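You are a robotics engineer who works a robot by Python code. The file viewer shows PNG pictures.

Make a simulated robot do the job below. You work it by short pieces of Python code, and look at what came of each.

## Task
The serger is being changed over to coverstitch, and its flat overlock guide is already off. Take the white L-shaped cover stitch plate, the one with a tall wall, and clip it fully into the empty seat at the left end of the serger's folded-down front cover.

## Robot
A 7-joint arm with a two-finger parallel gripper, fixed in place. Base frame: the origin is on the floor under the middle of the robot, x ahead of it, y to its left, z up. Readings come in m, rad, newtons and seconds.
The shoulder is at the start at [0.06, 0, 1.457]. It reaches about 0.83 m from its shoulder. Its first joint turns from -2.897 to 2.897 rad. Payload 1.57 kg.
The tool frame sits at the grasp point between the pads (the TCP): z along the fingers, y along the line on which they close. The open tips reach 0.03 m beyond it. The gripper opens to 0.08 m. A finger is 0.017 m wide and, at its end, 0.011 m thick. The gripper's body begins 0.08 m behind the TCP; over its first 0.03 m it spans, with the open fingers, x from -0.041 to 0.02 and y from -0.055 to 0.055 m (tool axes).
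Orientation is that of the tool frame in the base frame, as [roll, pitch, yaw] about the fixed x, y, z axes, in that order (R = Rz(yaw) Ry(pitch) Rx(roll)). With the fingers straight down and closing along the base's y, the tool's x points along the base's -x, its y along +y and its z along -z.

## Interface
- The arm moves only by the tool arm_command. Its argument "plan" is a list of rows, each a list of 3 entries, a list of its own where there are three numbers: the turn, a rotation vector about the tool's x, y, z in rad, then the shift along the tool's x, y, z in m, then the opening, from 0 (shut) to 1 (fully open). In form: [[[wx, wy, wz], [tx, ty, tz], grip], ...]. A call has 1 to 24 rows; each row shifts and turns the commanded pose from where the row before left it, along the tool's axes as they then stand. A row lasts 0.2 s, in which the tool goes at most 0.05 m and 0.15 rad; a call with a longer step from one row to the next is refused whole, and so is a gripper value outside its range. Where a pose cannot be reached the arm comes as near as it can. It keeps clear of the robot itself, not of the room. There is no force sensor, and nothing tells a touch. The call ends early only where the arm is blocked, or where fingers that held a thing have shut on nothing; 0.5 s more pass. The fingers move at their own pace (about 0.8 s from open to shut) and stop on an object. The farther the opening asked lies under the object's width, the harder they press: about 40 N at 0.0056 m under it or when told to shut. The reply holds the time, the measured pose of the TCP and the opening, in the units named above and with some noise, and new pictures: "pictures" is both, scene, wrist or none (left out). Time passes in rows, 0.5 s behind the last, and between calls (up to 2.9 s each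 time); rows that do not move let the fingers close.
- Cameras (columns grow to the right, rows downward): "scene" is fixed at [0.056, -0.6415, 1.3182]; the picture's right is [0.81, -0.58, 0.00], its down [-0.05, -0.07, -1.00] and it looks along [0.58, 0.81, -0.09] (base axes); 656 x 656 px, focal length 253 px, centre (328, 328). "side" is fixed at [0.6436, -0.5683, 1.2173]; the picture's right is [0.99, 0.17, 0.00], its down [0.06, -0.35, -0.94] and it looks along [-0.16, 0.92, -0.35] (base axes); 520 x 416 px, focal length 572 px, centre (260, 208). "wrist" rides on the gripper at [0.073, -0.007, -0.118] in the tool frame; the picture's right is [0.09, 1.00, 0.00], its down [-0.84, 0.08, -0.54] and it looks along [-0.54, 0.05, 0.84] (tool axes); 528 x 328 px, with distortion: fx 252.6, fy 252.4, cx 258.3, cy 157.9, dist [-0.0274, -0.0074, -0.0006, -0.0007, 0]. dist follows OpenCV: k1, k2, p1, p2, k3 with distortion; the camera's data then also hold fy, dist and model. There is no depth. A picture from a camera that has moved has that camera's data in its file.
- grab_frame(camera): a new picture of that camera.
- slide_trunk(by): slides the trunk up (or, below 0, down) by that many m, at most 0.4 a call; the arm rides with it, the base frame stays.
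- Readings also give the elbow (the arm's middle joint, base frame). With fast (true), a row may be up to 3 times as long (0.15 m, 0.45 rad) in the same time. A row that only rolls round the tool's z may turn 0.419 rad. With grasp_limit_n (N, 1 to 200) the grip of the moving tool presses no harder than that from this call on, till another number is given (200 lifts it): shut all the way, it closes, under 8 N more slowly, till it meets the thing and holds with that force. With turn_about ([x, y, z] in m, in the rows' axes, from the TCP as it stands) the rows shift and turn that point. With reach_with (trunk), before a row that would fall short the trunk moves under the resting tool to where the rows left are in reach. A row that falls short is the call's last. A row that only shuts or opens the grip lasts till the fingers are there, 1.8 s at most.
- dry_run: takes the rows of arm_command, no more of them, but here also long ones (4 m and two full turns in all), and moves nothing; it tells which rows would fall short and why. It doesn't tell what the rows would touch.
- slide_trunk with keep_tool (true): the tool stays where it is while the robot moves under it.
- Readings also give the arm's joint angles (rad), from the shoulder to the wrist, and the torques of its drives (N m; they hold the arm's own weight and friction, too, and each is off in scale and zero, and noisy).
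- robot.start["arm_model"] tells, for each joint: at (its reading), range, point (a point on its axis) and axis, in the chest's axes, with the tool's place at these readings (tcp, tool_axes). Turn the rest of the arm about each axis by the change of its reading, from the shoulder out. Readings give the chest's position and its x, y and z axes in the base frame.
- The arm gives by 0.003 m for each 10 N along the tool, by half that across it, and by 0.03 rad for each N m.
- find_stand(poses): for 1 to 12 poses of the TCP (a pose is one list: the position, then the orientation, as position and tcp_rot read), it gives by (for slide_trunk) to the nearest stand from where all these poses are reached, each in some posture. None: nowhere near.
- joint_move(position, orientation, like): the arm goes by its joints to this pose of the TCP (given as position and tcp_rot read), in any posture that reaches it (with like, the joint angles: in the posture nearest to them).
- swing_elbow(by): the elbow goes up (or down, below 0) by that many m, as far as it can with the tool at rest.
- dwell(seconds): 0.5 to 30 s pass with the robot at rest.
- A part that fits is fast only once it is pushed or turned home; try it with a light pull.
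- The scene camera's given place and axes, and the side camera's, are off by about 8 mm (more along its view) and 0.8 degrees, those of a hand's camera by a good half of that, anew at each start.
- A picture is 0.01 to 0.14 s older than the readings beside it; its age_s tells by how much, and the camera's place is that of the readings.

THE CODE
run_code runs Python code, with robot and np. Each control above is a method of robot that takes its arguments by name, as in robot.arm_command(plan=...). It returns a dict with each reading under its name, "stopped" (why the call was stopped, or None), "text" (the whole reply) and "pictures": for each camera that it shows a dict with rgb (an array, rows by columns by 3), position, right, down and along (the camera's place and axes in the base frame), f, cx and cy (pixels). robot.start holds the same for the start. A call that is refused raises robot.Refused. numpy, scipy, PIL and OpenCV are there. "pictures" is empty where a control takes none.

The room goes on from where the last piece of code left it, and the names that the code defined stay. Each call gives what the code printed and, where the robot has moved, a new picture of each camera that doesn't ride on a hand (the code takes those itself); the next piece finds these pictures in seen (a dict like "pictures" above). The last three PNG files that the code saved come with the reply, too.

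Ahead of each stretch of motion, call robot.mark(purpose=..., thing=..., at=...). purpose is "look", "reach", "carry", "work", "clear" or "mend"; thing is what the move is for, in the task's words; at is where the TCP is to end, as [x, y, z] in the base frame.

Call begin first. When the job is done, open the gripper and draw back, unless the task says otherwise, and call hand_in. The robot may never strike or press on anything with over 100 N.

Request:
begin()

```text
The code runs in /workdir/runs/start0.
clock: 0.0
position: [0.4132, -0.1163, 1.0337]
tcp_rot: [3.141, 0.0, 3.141]
gripper_width: 0.08
joint angles: [0.126, 0.187, 0.218, 1.794, -0.044, -1.976, -0.358]
joint torques: [-0.48, 7.27, 0.0, 4.64, 0.02, -0.1, 0.03]
elbow: [0.1423, -0.0175, 1.1677]
trunk travel left (down, up): [-0.832, 0.158]
chest position: [-0.0019, -0.0003, 1.4567]
chest axes: [[1.0, 0.0004, 0.0], [-0.0004, 1.0, 0.0], [0.0, 0.0, 1.0]]
at 0 s; pictures: scene, side
```

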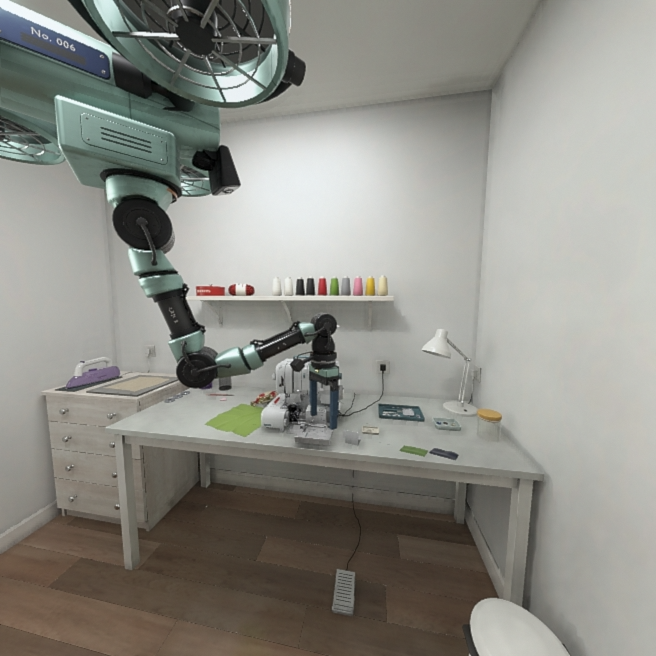

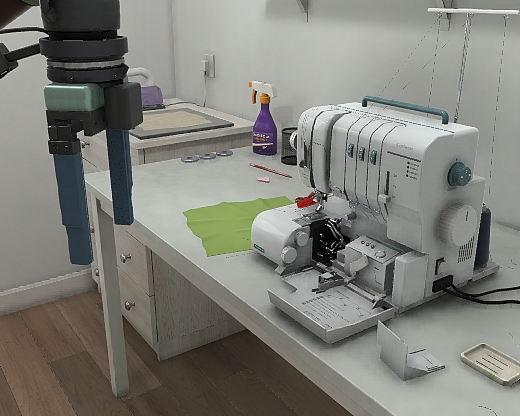

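```python
from PIL import Image
import cv2
print(robot.start.keys())
print(robot.start['arm_model'])
P={}
for c in ['scene','side','wrist']:
    r=robot.grab_frame(camera=c)
    p=r['pictures'][c]; P[c]=p
    print(c,{k:v for k,v in p.items() if k!='rgb'})
def crop(p,box,s,name):
    im=Image.fromarray(p['rgb'] if isinstance(p,dict) else p).crop(box)
    im=im.resize((im.width*s,im.height*s),Image.BICUBIC); im.save(name)
crop(P['side'],(240,220,520,416),4,'a.png')
crop(P['scene'],(250,340,410,470),6,'b.png')
crop(P['wrist'],(0,0,528,328),2,'c.png')
print(r['text'])
```

```text
dict_keys(['stopped', 'text', 'clock', 'position', 'tcp_rot', 'gripper_width', 'joint angles', 'joint torques', 'elbow', 'trunk travel left (down, up)', 'chest position', 'chest axes', 'pictures', 'arm_model'])
{'at': [0.12601, 0.1864, 0.21869, 1.79402, -0.04363, -1.97589, -0.35849], 'range': [[-2.86234, 2.86234], [-1.15192, 2.16421], [-2.56563, 2.56563], [0.03491, 2.56563], [-2.86234, 2.86234], [-2.00713, 2.00713], [-3.00197, 3.00197]], 'point': [[0.06, 0.0, 0.09], [0.06, 0.0, 0.0], [0.0765, -0.0021, -0.0884], [0.1431, -0.0171, -0.2893], [0.2374, -0.051, -0.2793], [0.4129, -0.1168, -0.1989], [0.4129, -0.1168, -0.2689]], 'axis': [[0.0, 0.0, -1.0], [-0.1257, -0.9921, 0.0], [0.1839, -0.0233, -0.9827], [-0.3342, -0.9416, -0.0402], [0.8607, -0.3223, 0.394], [-0.3506, -0.9365, -0.0001], [0.0, 0.0001, -1.0]], 'slides': [False, False, False, False, False, False, False], 'tcp': [0.4129, -0.1167, -0.4239], 'tool_axes': [[-1.0, -0.0003, 0.0], [-0.0003, 1.0, 0.0001], [0.0, 0.0001, -1.0]]}
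scene {'position': array([ 0.056 , -0.6415,  1.3182]), 'right': array([ 0.8142, -0.5806,  0.    ]), 'down': array([-0.053 , -0.0744, -0.9958]), 'along': array([ 0.5782,  0.8108, -0.0914]), 'f': 252.9, 'cx': 328.0, 'cy': 328.0, 'age_s': 0.085}
side {'position': array([ 0.6436, -0.5683,  1.2173]), 'right': array([0.9853, 0.1711, 0.    ]), 'down': array([ 0.0604, -0.3477, -0.9357]), 'along': array([-0.16  ,  0.9219, -0.3529]), 'f': 571.5, 'cx': 260.0, 'cy': 208.0, 'age_s': 0.094}
wrist {'position': array([ 0.3383, -0.124 ,  1.1516]), 'right': array([-0.0934,  0.9956,  0.0012]), 'down': array([0.8366, 0.0778, 0.5424]), 'along': array([ 0.5399,  0.0516, -0.8402]), 'f': 252.6, 'cx': 258.3, 'cy': 157.9, 'fy': 252.4, 'dist': array([-0.0274, -0.0074, -0.0006, -0.0007,  0.    ]), 'model': 'radial', 'age_s': 0.085}
taken
at 0 s; pictures: a.png, b.png, c.png
```

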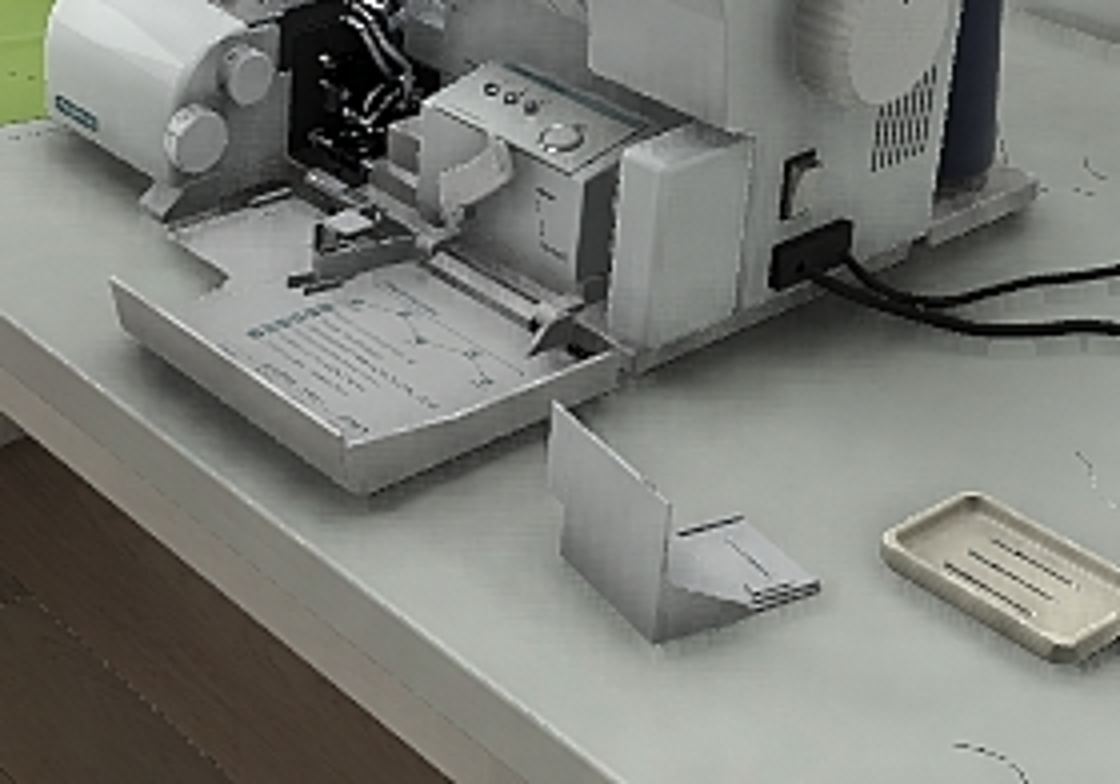

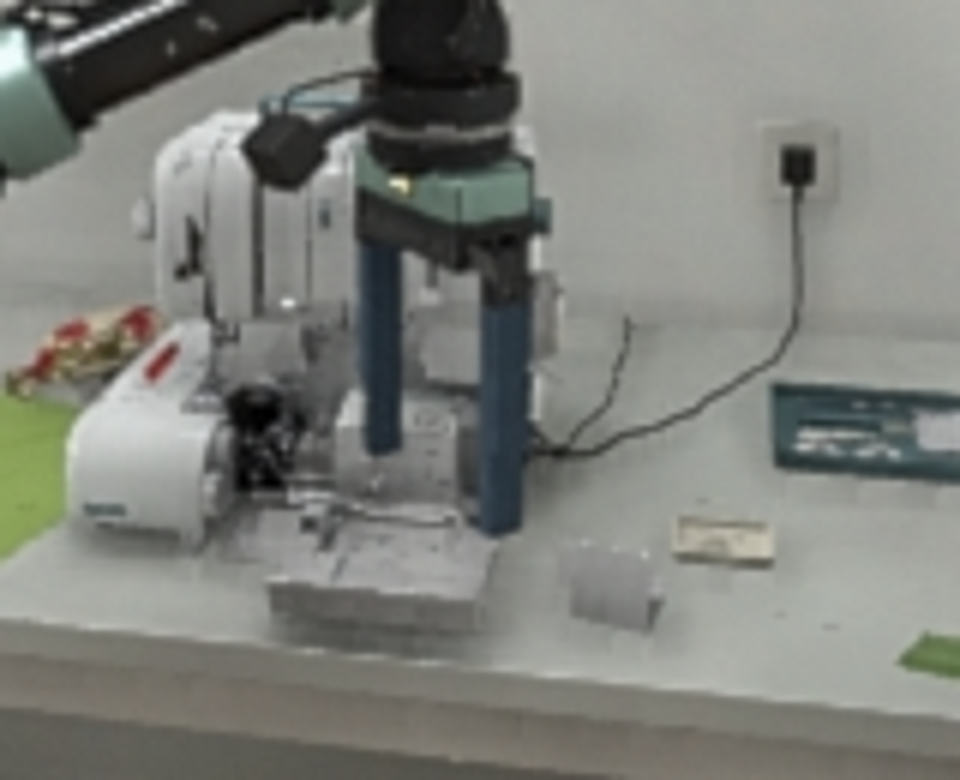

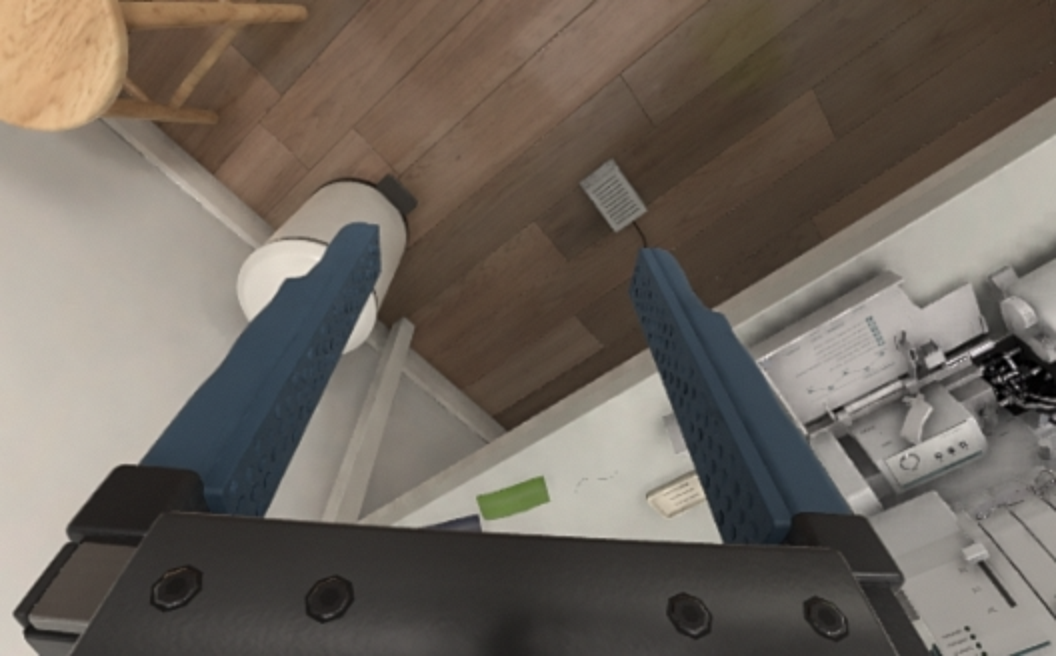

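```python
def avg(c,n=8):
    ims=[]
    for i in range(n):
        p=robot.grab_frame(camera=c)['pictures'][c]; ims.append(p['rgb'].astype(float))
    p=dict(p); p['rgb']=np.clip(np.mean(ims,0)+.5,0,255).astype(np.uint8); return p
from PIL import ImageDraw
def zoom(p,box,s,name,pts=None,lines=None,grid=10,lo=None,hi=None):
    a=p['rgb'] if isinstance(p,dict) else p
    if lo is not None: a=np.clip((a.astype(float)-lo)*255/(hi-lo),0,255).astype(np.uint8)
    im=Image.fromarray(a).crop(box); im=im.resize((im.width*s,im.height*s),Image.BICUBIC)
    d=ImageDraw.Draw(im)
    T=lambda u,v:((u+.5-box[0])*s,(v+.5-box[1])*s)
    if grid:
        for u in range((box[0]//grid+1)*grid,box[2],grid):
            x,_=T(u,0); d.line([x,0,x,6],fill=(255,255,0)); d.text((x+2,6),str(u),fill=(255,0,0))
        for v in range((box[1]//grid+1)*grid,box[3],grid):
            _,y=T(0,v); d.line([0,y,6,y],fill=(255,255,0)); d.text((8,y-5),str(v),fill=(255,0,0))
    for q in (pts if pts is not None else []):
        x,y=T(*q); d.ellipse([x-2,y-2,x+2,y+2],outline=(255,0,0))
    for l in (lines or []):
        d.line([T(*q) for q in l],fill=(255,0,0))
    im.save(name)
for c in ['scene','side','wrist']: P[c]=avg(c)
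zoom(P['side'],(365,310,455,390),11,'a.png')
zoom(P['side'],(260,250,370,325),10,'b.png')
zoom(P['wrist'],(400,120,528,230),8,'c.png')
```

```text
at 0 s; pictures: a.png, b.png, c.png
```

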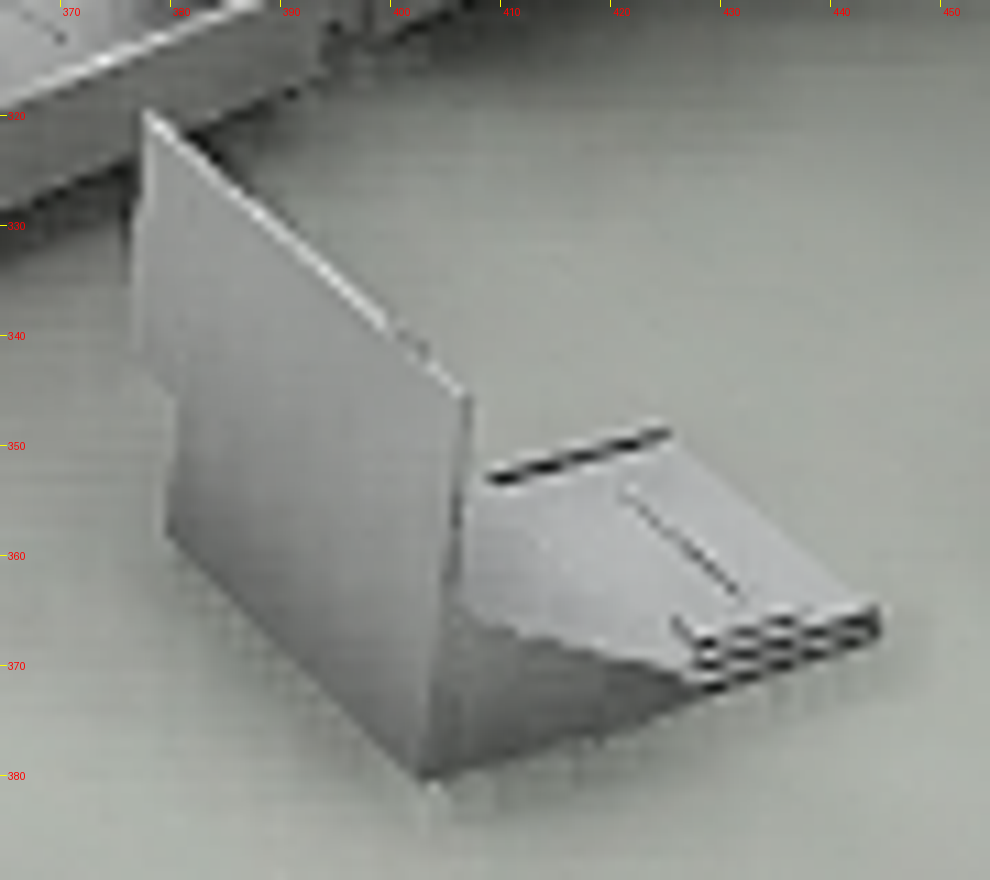

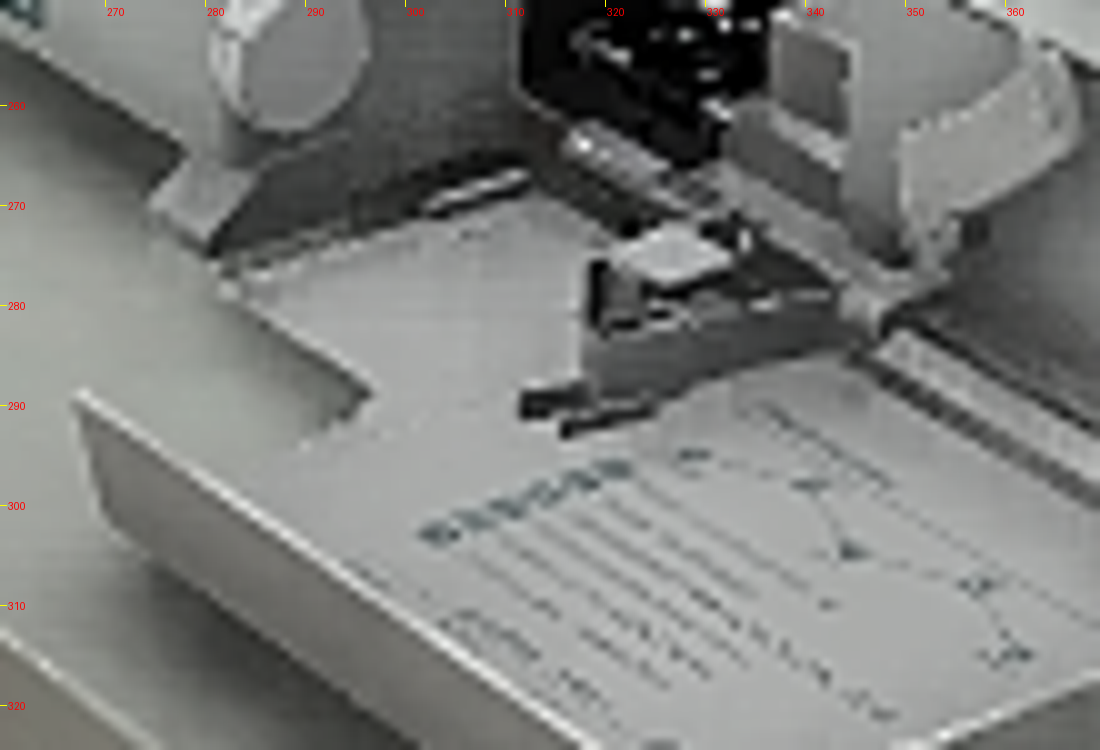

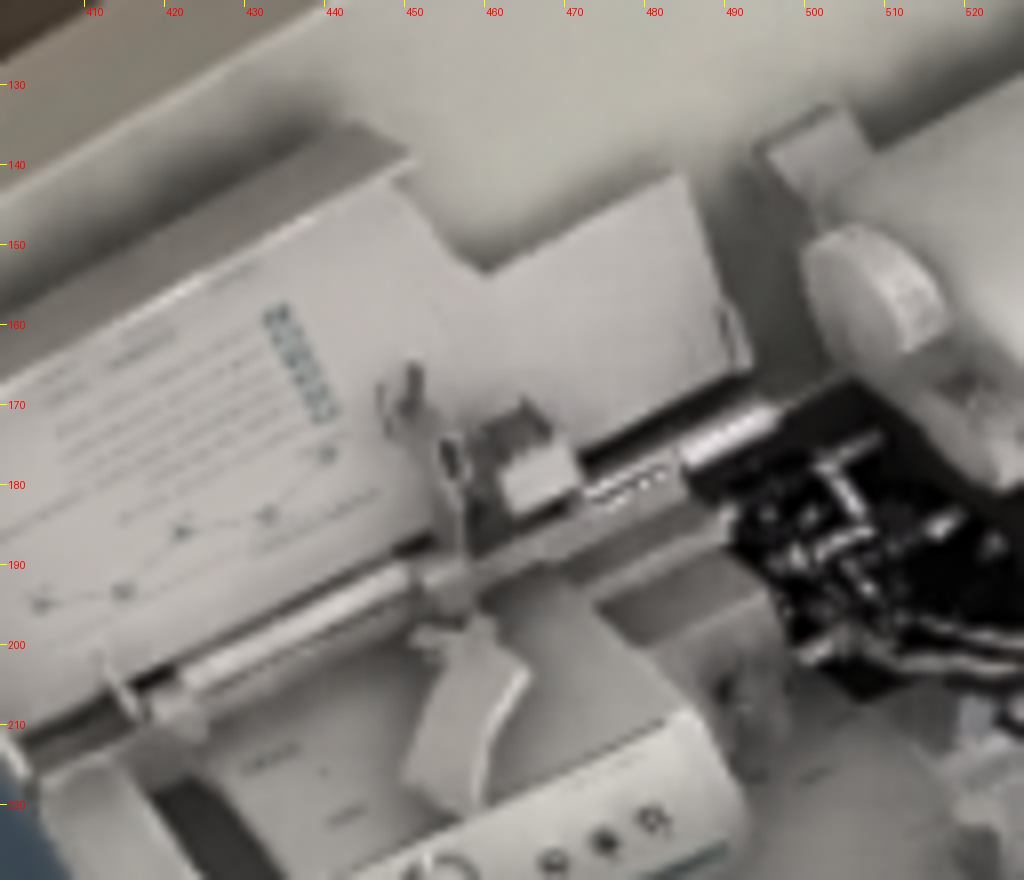

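```python
from scipy.spatial.transform import Rotation as Rot
np.set_printoptions(precision=4,suppress=True)
def ray(p,u,v):
    if 'dist' in p:
        K=np.array([[p['f'],0,p['cx']],[0,p['fy'],p['cy']],[0,0,1]])
        x,y=cv2.undistortPoints(np.array([[[u,v]]],float),K,np.array(p['dist'],float))[0,0]
    else: x,y=(u-p['cx'])/p['f'],(v-p['cy'])/p['f']
    d=x*p['right']+y*p['down']+p['along']; return np.array(p['position']),d/np.linalg.norm(d)
def proj(p,X):
    X=np.atleast_2d(X)-p['position']; c=np.c_[X@p['right'],X@p['down'],X@p['along']]
    K=np.array([[p['f'],0,p['cx']],[0,p.get('fy',p['f']),p['cy']],[0,0,1]])
    return cv2.projectPoints(c,np.zeros(3),np.zeros(3),K,np.array(p.get('dist',np.zeros(5)),float))[0][:,0]
def tri(*obs):
    A=np.zeros((3,3));b=np.zeros(3)
    for p,u,v in obs:
        o,d=ray(p,u,v);M=np.eye(3)-np.outer(d,d);A+=M;b+=M@o
    X=np.linalg.solve(A,b); return X,[np.round(proj(p,X)[0]-[u,v],1) for p,u,v in obs]
def onz(p,u,v,z):
    o,d=ray(p,u,v); return o+d*(z-o[2])/d[2]
S,W,C=P['side'],P['wrist'],P['scene']
print('notch',tri((S,296.5,289),(W,460,153.5)))
print('left corner',tri((S,281.5,278),(W,484.5,141)))
print('lip top left',tri((S,267,288.5),(W,451.5,139.5)))
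print('back left',tri((S,312,267),(W,493,165)))
print('dot',tri((S,344.5,304.5),(W,422,186)))
print('block',tri((S,326.5,274.5),(W,467,179)))
zoom(P['scene'],(280,405,390,460),10,'a.png')
zoom(P['wrist'],(300,150,440,270),7,'b.png')
```

```text
notch (array([0.5564, 0.2951, 0.7416]), [array([-0.4,  0.6]), array([0.4, 0.6])])
left corner (array([0.5254, 0.3307, 0.7411]), [array([-0.5,  0.8]), array([0.5, 0.7])])
lip top left (array([0.5148, 0.234 , 0.7714]), [array([-0.6,  0.8]), array([0.5, 0.8])])
back left (array([0.5754, 0.3802, 0.743 ]), [array([-0.4,  0.7]), array([0.5, 0.6])])
dot (array([0.6393, 0.2515, 0.7447]), [array([-0.3,  0.6]), array([0.3, 0.5])])
block (array([0.6049, 0.3271, 0.7572]), [array([-0.4,  0.7]), array([0.4, 0.6])])
at 0 s; pictures: a.png, b.png
```

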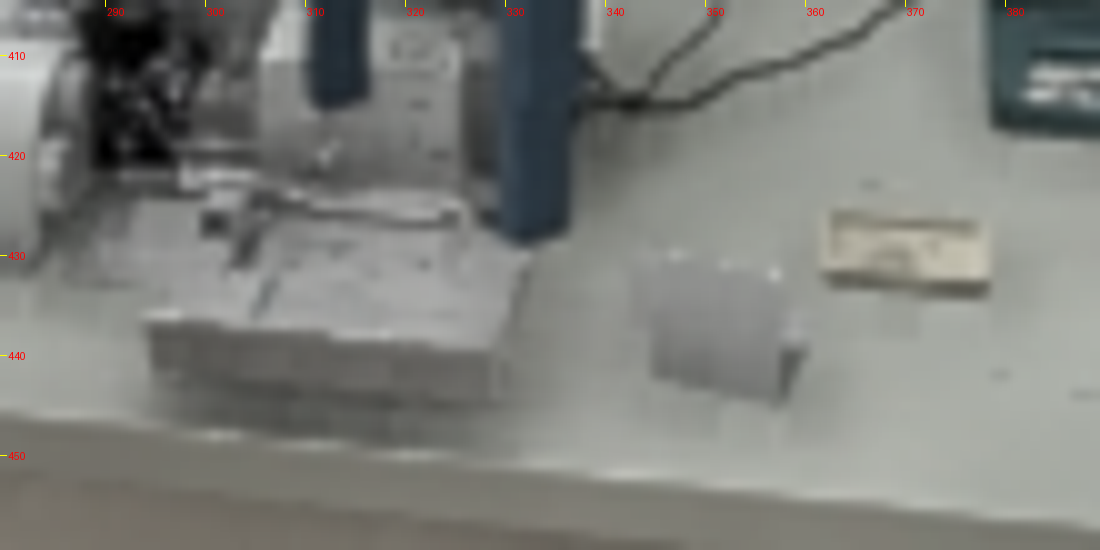

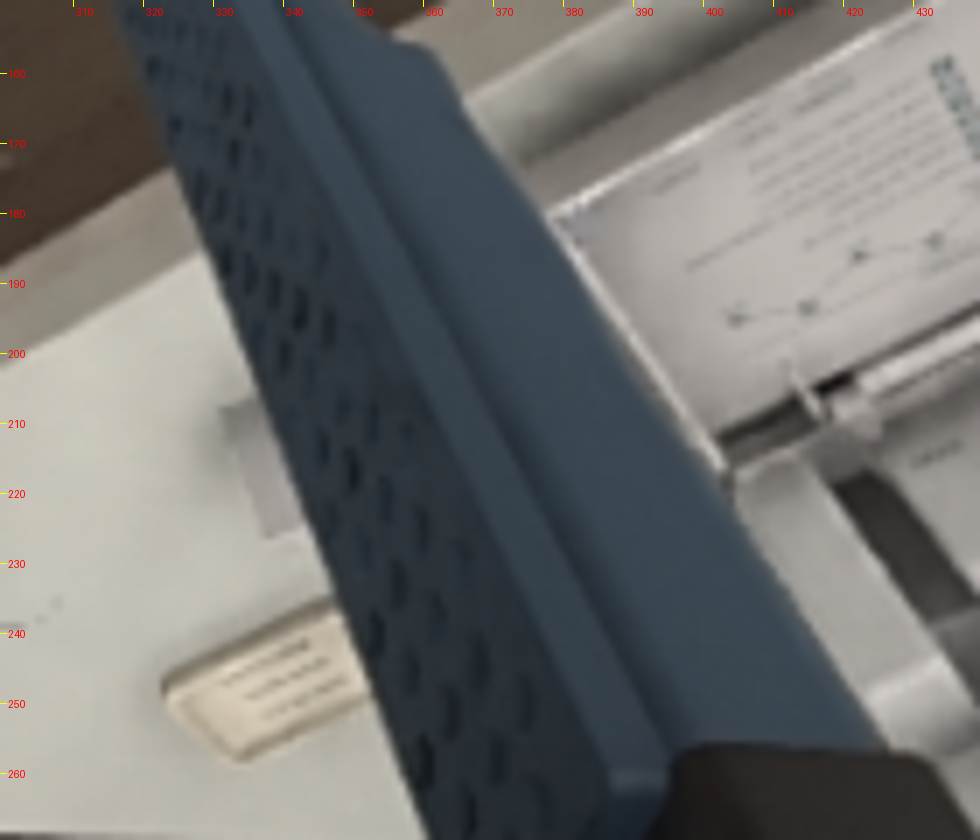

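```python
print('plate bottom right',tri((S,403,380.3),(W,331,207.5)),tri((S,403,380.3),(C,357.5,444.5)))
print('plate top right',tri((S,406.5,345.5),(W,337.5,226)),tri((S,406.5,345.5),(C,358,432)))
print('plate bottom left',tri((S,379.5,358),(C,344.5,442)))
print('plate top left',tri((S,378,320),(C,343,430)))
print('lip top left',tri((S,267,288.5),(C,294,436.3)))
print('lip top right',tri((S,326.5,331.5),(C,329,439.3)),tri((S,326.5,331.5),(W,378,180.5)))
for z in (0.72,0.73):
  print(z,[onz(S,*q,z) for q in [(403,380.3),(379.5,358),(444.5,367.5),(425.5,349.5)]])
print('dot etc',[onz(S,*q,0.742) for q in [(281.5,278),(296.5,289),(312,269),(311.5,291),(315.5,293.5),(343,284)]])
zoom(P['side'],(230,60,520,416),3,'a.png',grid=50)
```

```text
plate bottom right (array([0.7215, 0.0768, 0.7394]), [array([-0.6,  0.9]), array([0.3, 0.6])]) (array([0.7226, 0.0825, 0.7464]), [array([ 0.5, -6.1]), array([0.7, 2. ])])
plate top right (array([0.7215, 0.0772, 0.7932]), [array([-0.4,  0.8]), array([0.2, 0.5])]) (array([0.7223, 0.0808, 0.8007]), [array([ 0.6, -5.8]), array([0.6, 1.9])])
plate bottom left (array([0.6935, 0.1304, 0.7443]), [array([ 0.6, -5.8]), array([0.6, 2. ])])
plate top left (array([0.6875, 0.1352, 0.799 ]), [array([ 0.5, -3.8]), array([0.3, 1.3])])
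lip top left (array([0.5159, 0.2395, 0.7778]), [array([ 0.7, -4.3]), array([0.3, 1.8])])
lip top right (array([0.618 , 0.1354, 0.777 ]), [array([ 0.8, -6.3]), array([0.6, 2.3])]) (array([0.6173, 0.137 , 0.7654]), [array([0. , 0.1]), array([-0.,  0.])])
0.72 [array([0.7256, 0.1051, 0.72  ]), array([0.695 , 0.1516, 0.72  ]), array([0.7853, 0.1445, 0.72  ]), array([0.7629, 0.1849, 0.72  ])]
0.73 [array([0.724 , 0.0916, 0.73  ]), array([0.694 , 0.1371, 0.73  ]), array([0.7824, 0.1301, 0.73  ]), array([0.7605, 0.1697, 0.73  ])]
dot etc [array([0.5261, 0.3322, 0.742 ]), array([0.557 , 0.2967, 0.742 ]), array([0.5765, 0.3769, 0.742 ]), array([0.5829, 0.294 , 0.742 ]), array([0.5903, 0.2866, 0.742 ]), array([0.6348, 0.3284, 0.742 ])]
at 0 s; pictures: a.png
```

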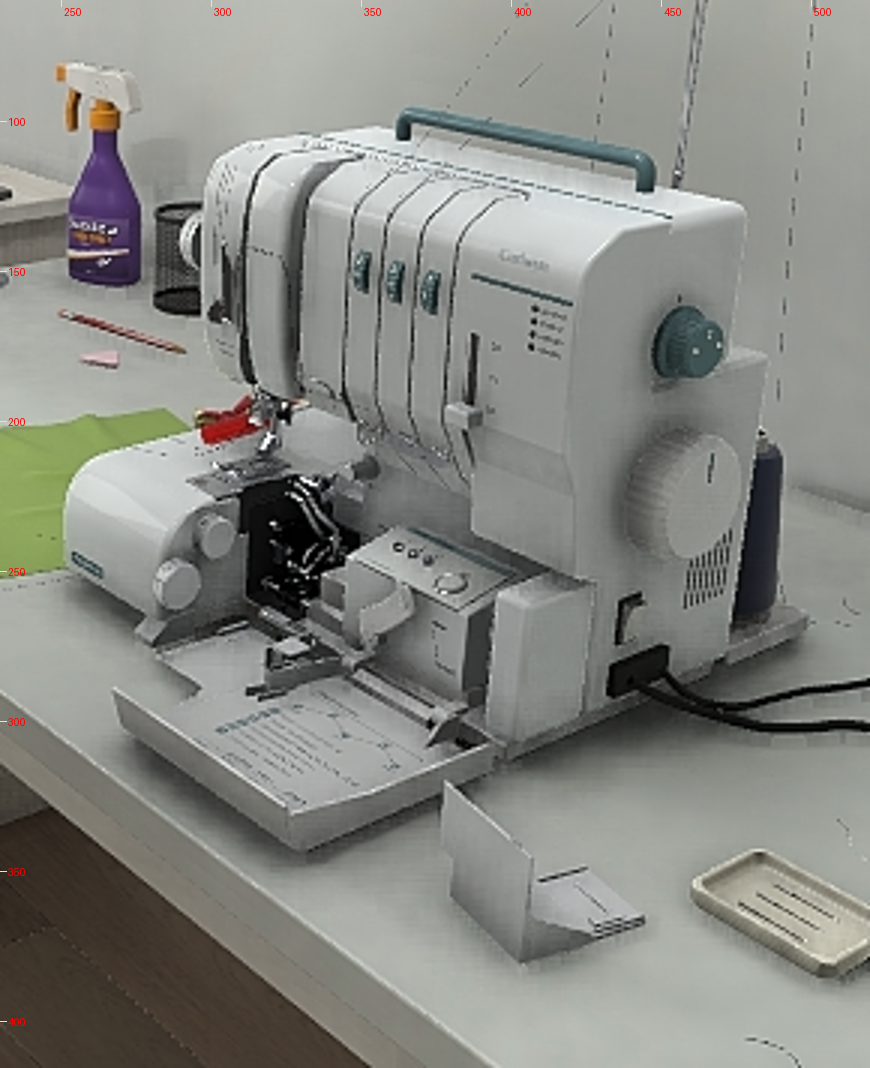

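```python
O=np.array([0.5254,0.3307,0.7415]); th=np.radians(46.3)
eb=np.array([np.cos(th),np.sin(th),0]); er=np.array([np.sin(th),-np.cos(th),0]); ez=np.array([0,0,1.])
M=lambda X:np.round(1000*np.array([(X-O)@er,(X-O)@eb,(X-O)[2]]),1)
for n,a,b in [('knob face',(289,255),(506.5,158.5)),('foot corner',(280,274.5),(495,138.5)),('foot top',(285,267),(501,144.5)),('back left',(312,267),(493,165)),('lip',(267,288.5),(451.5,139.5))]:
    X,e=tri((S,*a),(W,*b)); print(n,X,M(X),e)
def Rw(yaw,lean,cam=+1):
    # width grasp: closing along the wall; fingers lean so that they point down and back
    b=np.array([np.cos(yaw),np.sin(yaw),0]); z=np.sin(lean)*b-np.cos(lean)*ez
    x=cam*(np.cos(lean)*b+np.sin(lean)*ez); return np.c_[x,np.cross(z,x),z]
def Rp(yaw,lean,cam=+1):
    r=np.array([np.sin(yaw),-np.cos(yaw),0]); z=np.sin(lean)*r-np.cos(lean)*ez
    x=cam*(np.cos(lean)*r+np.sin(lean)*ez); return np.c_[x,np.cross(z,x),z]
pose=lambda p,R:list(map(float,p))+list(map(float,Rot.from_matrix(R).as_euler('xyz')))
G=np.array([0.705,0.11,0.785]); Sg=O+0.025*er+0.05*ez
for name,F in (('pinch',Rp),('width',Rw)):
  for cam in (1,-1):
    for lean in (0,20,30,45):
        a=robot.find_stand(poses=[pose(G,F(np.radians(33.4),np.radians(lean),cam))])
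        b=robot.find_stand(poses=[pose(Sg,F(th,np.radians(lean),cam))])
        print(name,cam,lean,'|',a['text'][:90],'|',b['text'][:90])
zoom(P['side'],(245,195,345,300),9,'a.png')
zoom(P['scene'],(0,0,400,300),3,'b.png',grid=50)
```

```text
knob face [0.5367 0.3509 0.7795] [-5.8 22.4 38. ] [array([ 0.1, -0.1]), array([-0.1, -0.1])]
foot corner [0.5198 0.3542 0.7362] [-20.3  13.1  -5.3] [array([-0.3,  0.5]), array([0.4, 0.5])]
foot top [0.5271 0.364  0.7464] [-21.8  25.2   4.9] [array([-0.5,  0.9]), array([0.6, 0.8])]
back left [0.5754 0.3802 0.743 ] [ 2.  70.3  1.5] [array([-0.4,  0.7]), array([0.5, 0.6])]
lip [0.5148 0.234  0.7714] [ 59.1 -77.3  29.9] [array([-0.6,  0.8]), array([0.5, 0.8])]
pinch 1 0 | by: None | by: None
pinch 1 20 | by: None | by: -0.4
pinch 1 30 | by: None | by: -0.4
pinch 1 45 | by: None | by: -0.5
pinch -1 0 | by: None | by: None
pinch -1 20 | by: None | by: -0.4
pinch -1 30 | by: None | by: -0.4
pinch -1 45 | by: None | by: -0.5
width 1 0 | by: None | by: None
width 1 20 | by: None | by: -0.4
width 1 30 | by: -0.4 | by: -0.4
width 1 45 | by: -0.5 | by: -0.3
width -1 0 | by: None | by: None
width -1 20 | by: None | by: -0.4
width -1 30 | by: -0.4 | by: -0.4
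width -1 45 | by: -0.5 | by: -0.3
at 0 s; pictures: scene, side, a.png, b.png
```

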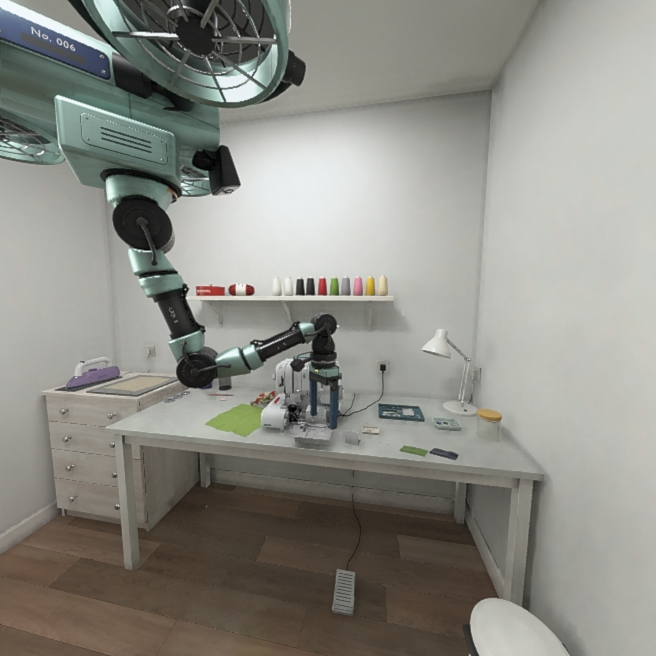

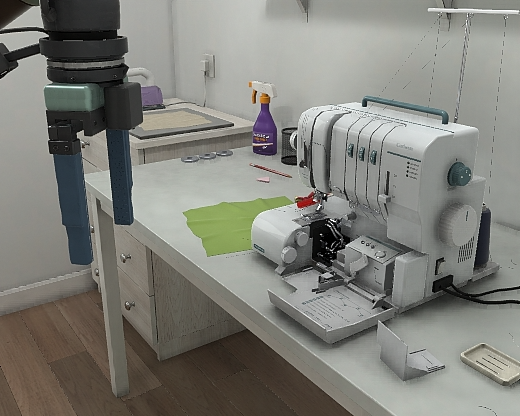

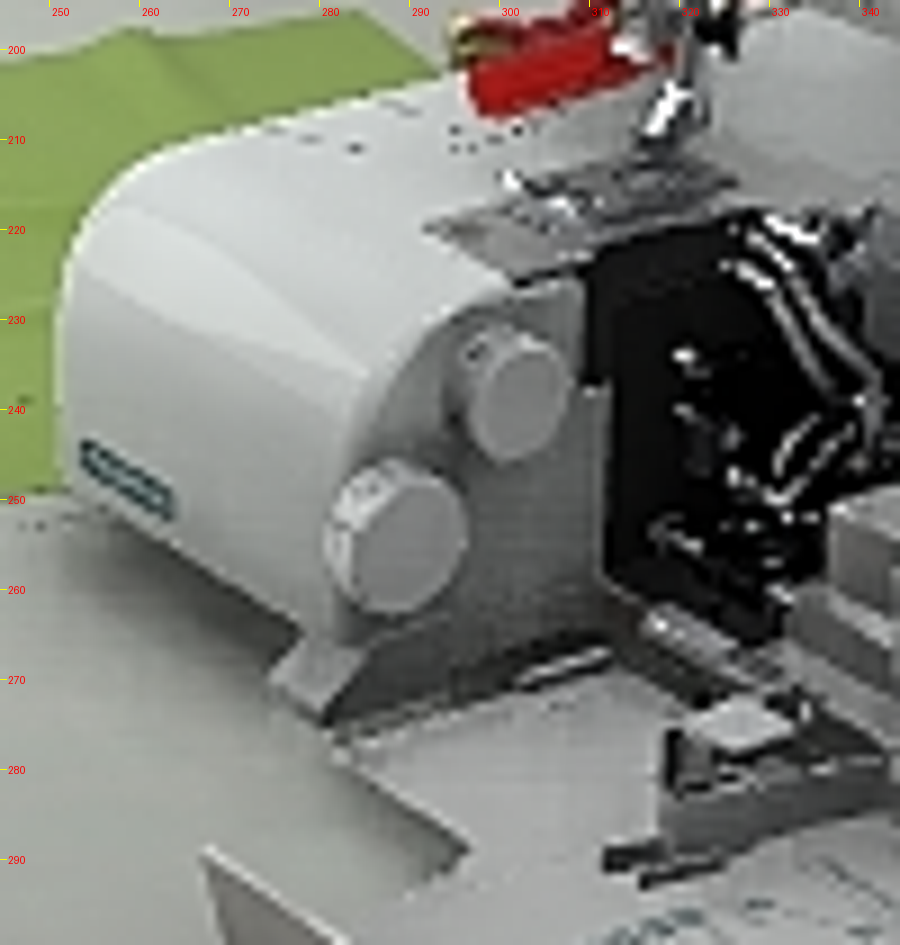

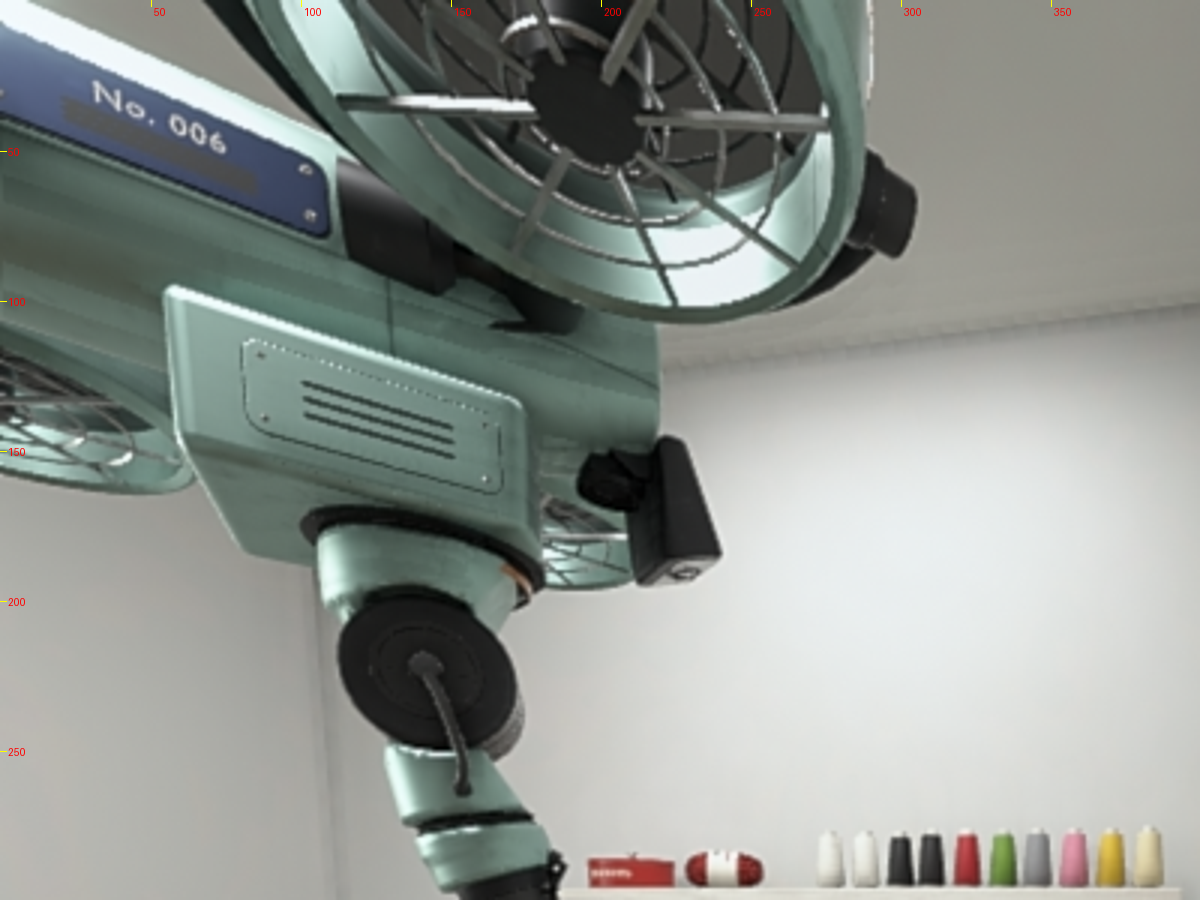

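```python
cur_p=np.array(robot.start['position']); cur_R=Rot.from_euler('xyz',robot.start['tcp_rot']).as_matrix()
def rows_from(poses,p0,R0):
    out=[]
    for p,R,g in poses:
        out.append([list(map(float,Rot.from_matrix(R0.T@R).as_rotvec())),list(map(float,R0.T@(p-p0))),float(g)]); p0,R0=p,R
    return out
def prof(n):
    v=np.minimum(1,np.minimum(np.arange(1,n+1),np.arange(n,0,-1))/3.); return np.cumsum(v)/v.sum()
def path(p0,R0,p1,R1,n,g,via=None):
    w=Rot.from_matrix(R0.T@R1).as_rotvec(); out=[]
    for s in prof(n):
        p=p0+(p1-p0)*s if via is None else (1-s)**2*p0+2*s*(1-s)*np.array(via)+s*s*p1
        out.append((p,R0@Rot.from_rotvec(w*s).as_matrix(),g))
    return out
LEAN=np.radians(35)
p1=np.array([0.60,0.13,0.885]); R1=Rw(np.radians(38),LEAN)
ps=path(cur_p,cur_R,p1,R1,21,1.0)
rows=rows_from(ps,cur_p,cur_R)
print(max(np.linalg.norm(r[0]) for r in rows))
print(robot.dry_run(plan=rows)['text'])
for p,R,g in ps[::3]: print(p,R[:,2],p-0.225*R[:,2])
for i in range(4):
    r=robot.grab_frame(camera='wrist'); print(r.keys(), r['pictures']['wrist']['position'])
```

```text
0.13207450037607824
every row is in reach
[ 0.4165 -0.112   1.0311] [-0.0042  0.0138 -0.9999] [ 0.4174 -0.1151  1.2561]
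[ 0.4427 -0.0774  1.0102] [-0.0176  0.1236 -0.9922] [ 0.4467 -0.1052  1.2335]
[ 0.4722 -0.0385  0.9867] [ 0.0114  0.2425 -0.9701] [ 0.4696 -0.0931  1.205 ]
[0.5017 0.0004 0.9633] [ 0.0827  0.3391 -0.9371] [ 0.4831 -0.0759  1.1741]
[0.5312 0.0393 0.9398] [ 0.1851  0.3983 -0.8984] [ 0.4895 -0.0504  1.1419]
[0.5607 0.0781 0.9163] [ 0.3028  0.411  -0.8599] [ 0.4925 -0.0143  1.1098]
[0.5902 0.117  0.8928] [ 0.4175  0.3751 -0.8276] [0.4962 0.0326 1.079 ]
dict_keys(['stopped', 'text', 'taken', 'pictures']) [ 0.3383 -0.124   1.1516]
dict_keys(['stopped', 'text', 'taken', 'pictures']) [ 0.3383 -0.124   1.1516]
dict_keys(['stopped', 'text', 'taken', 'pictures']) [ 0.3383 -0.124   1.1516]
dict_keys(['stopped', 'text', 'taken', 'pictures']) [ 0.3383 -0.124   1.1516]
at 0 s; pictures: scene, side
```

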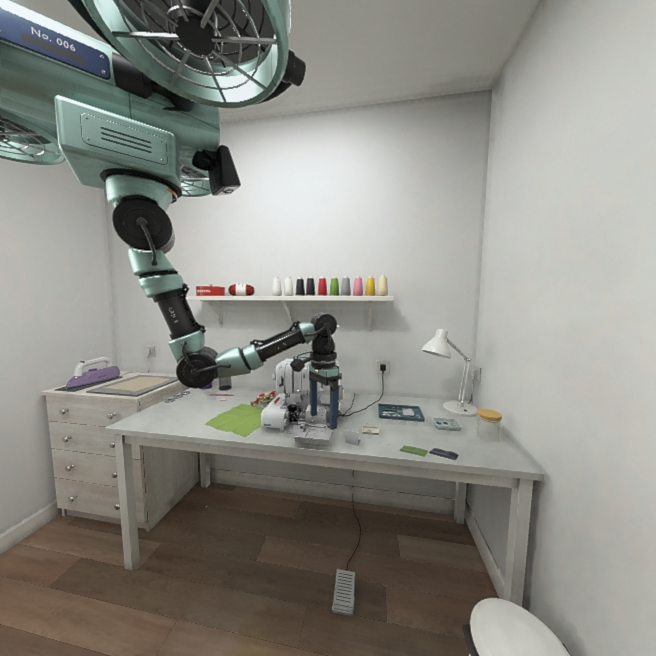

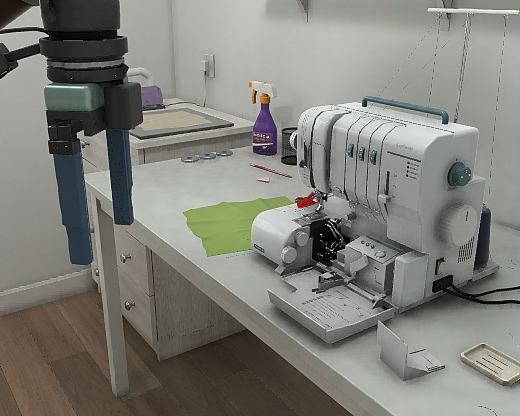

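```python
log=[]
def run(ps,**k):
    global cur_p,cur_R,last
    r=robot.arm_command(plan=rows_from(ps,cur_p,cur_R),**k)
    cur_p,cur_R=ps[-1][0].copy(),ps[-1][1].copy(); last=r; log.append(r)
    Rm=Rot.from_euler('xyz',r['tcp_rot']).as_matrix()
    print(r['text']); print('stopped',r['stopped'],'err mm',1000*(np.array(r['position'])-cur_p),'deg',np.degrees(Rot.from_matrix(Rm@cur_R.T).as_rotvec()))
    return r
p1=np.array([0.60,0.13,0.895])
robot.mark(purpose='reach',thing='white L-shaped cover stitch plate',at=[0.695,0.105,0.795])
r=run(path(cur_p,cur_R,p1,R1,21,1.0))
W1=avg('wrist'); S1=avg('side')
zoom(W1,(0,0,528,328),2,'a.png',grid=50)
```

```text
clock: 4.6
position: [0.6005, 0.1294, 0.8962]
tcp_rot: [-3.134, -0.61, 0.659]
gripper_width: 0.08
joint angles: [-0.384, 0.536, 0.604, 0.737, 0.232, -0.799, 2.138]
joint torques: [-0.8, 10.01, -0.79, 4.78, 0.32, 0.23, 0.08]
elbow: [0.2256, 0.0475, 1.2127]
joints allow a turn about the tool's z of: [1.745, -5.585]
trunk travel left (down, up): [-0.832, 0.158]
chest position: [-0.0019, -0.0003, 1.4568]
chest axes: [[1.0, 0.0, 0.0], [0.0, 1.0, 0.0], [0.0, 0.0, 1.0]]
stopped None err mm [ 0.5 -0.6  1.2] deg [0.2509 0.258  0.0073]
at 5 s; pictures: scene, side, a.png
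```

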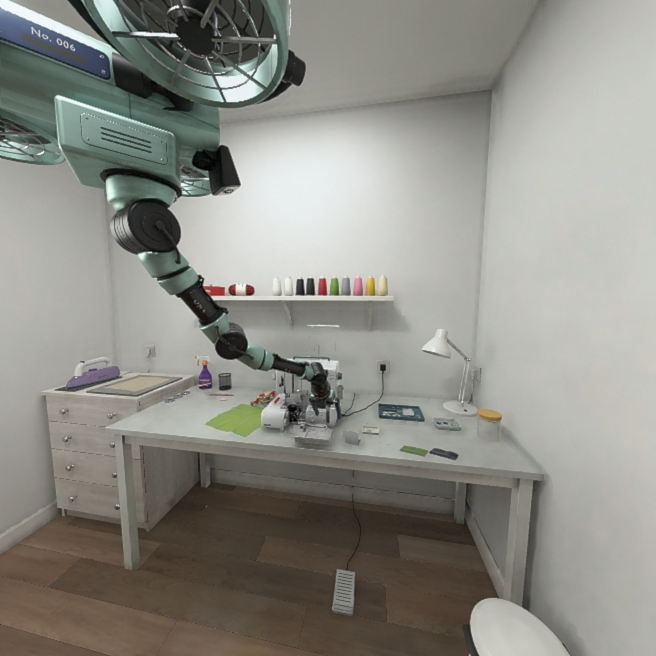

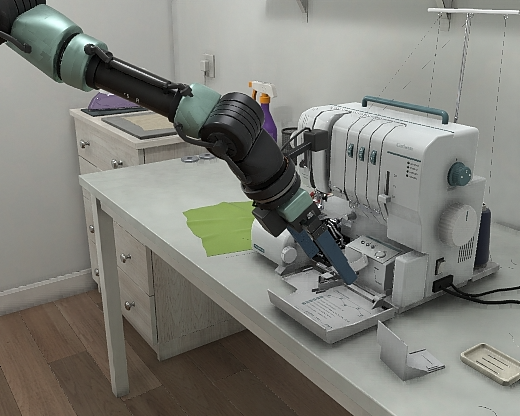

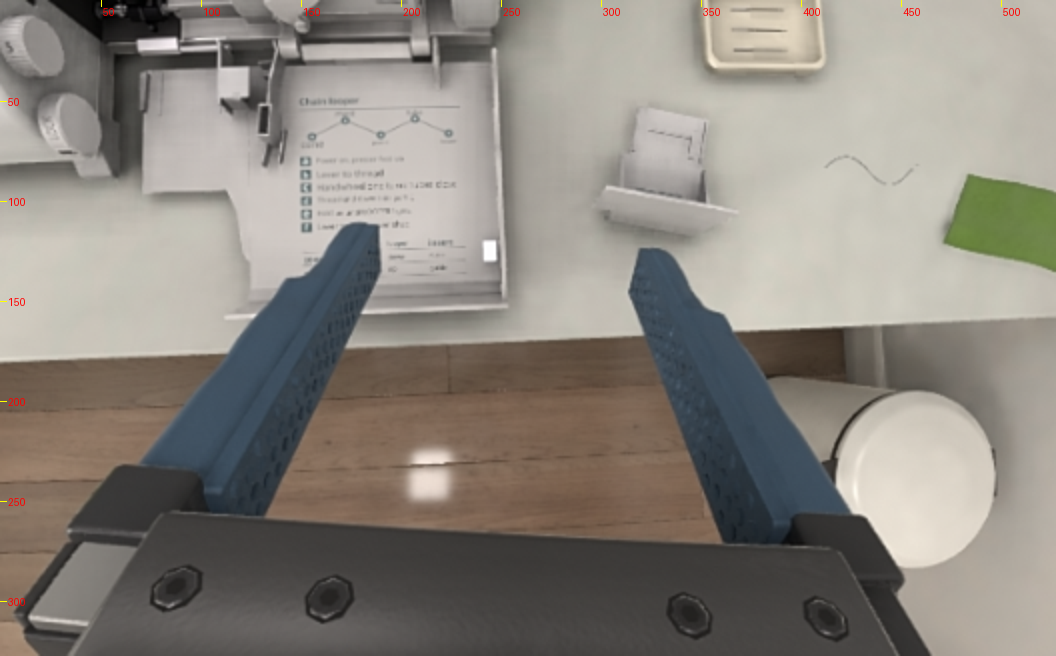

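```python
W1=avg('wrist',16)
print({k:v for k,v in W1.items() if k!='rgb'})
zoom(W1,(55,10,160,110),10,'a.png')
zoom(W1,(288,45,378,125),12,'b.png',lo=80,hi=230)
zoom(W1,(0,0,130,170),6,'c.png')
```

```text
{'position': array([0.5895, 0.1285, 1.0342]), 'right': array([ 0.6732, -0.7379,  0.0474]), 'down': array([-0.7371, -0.6748, -0.0358]), 'along': array([ 0.0584, -0.0108, -0.9982]), 'f': 252.6, 'cx': 258.3, 'cy': 157.9, 'fy': 252.4, 'dist': array([-0.0274, -0.0074, -0.0006, -0.0007,  0.    ]), 'model': 'radial', 'age_s': 0.099}
at 5 s; pictures: a.png, b.png, c.png
```

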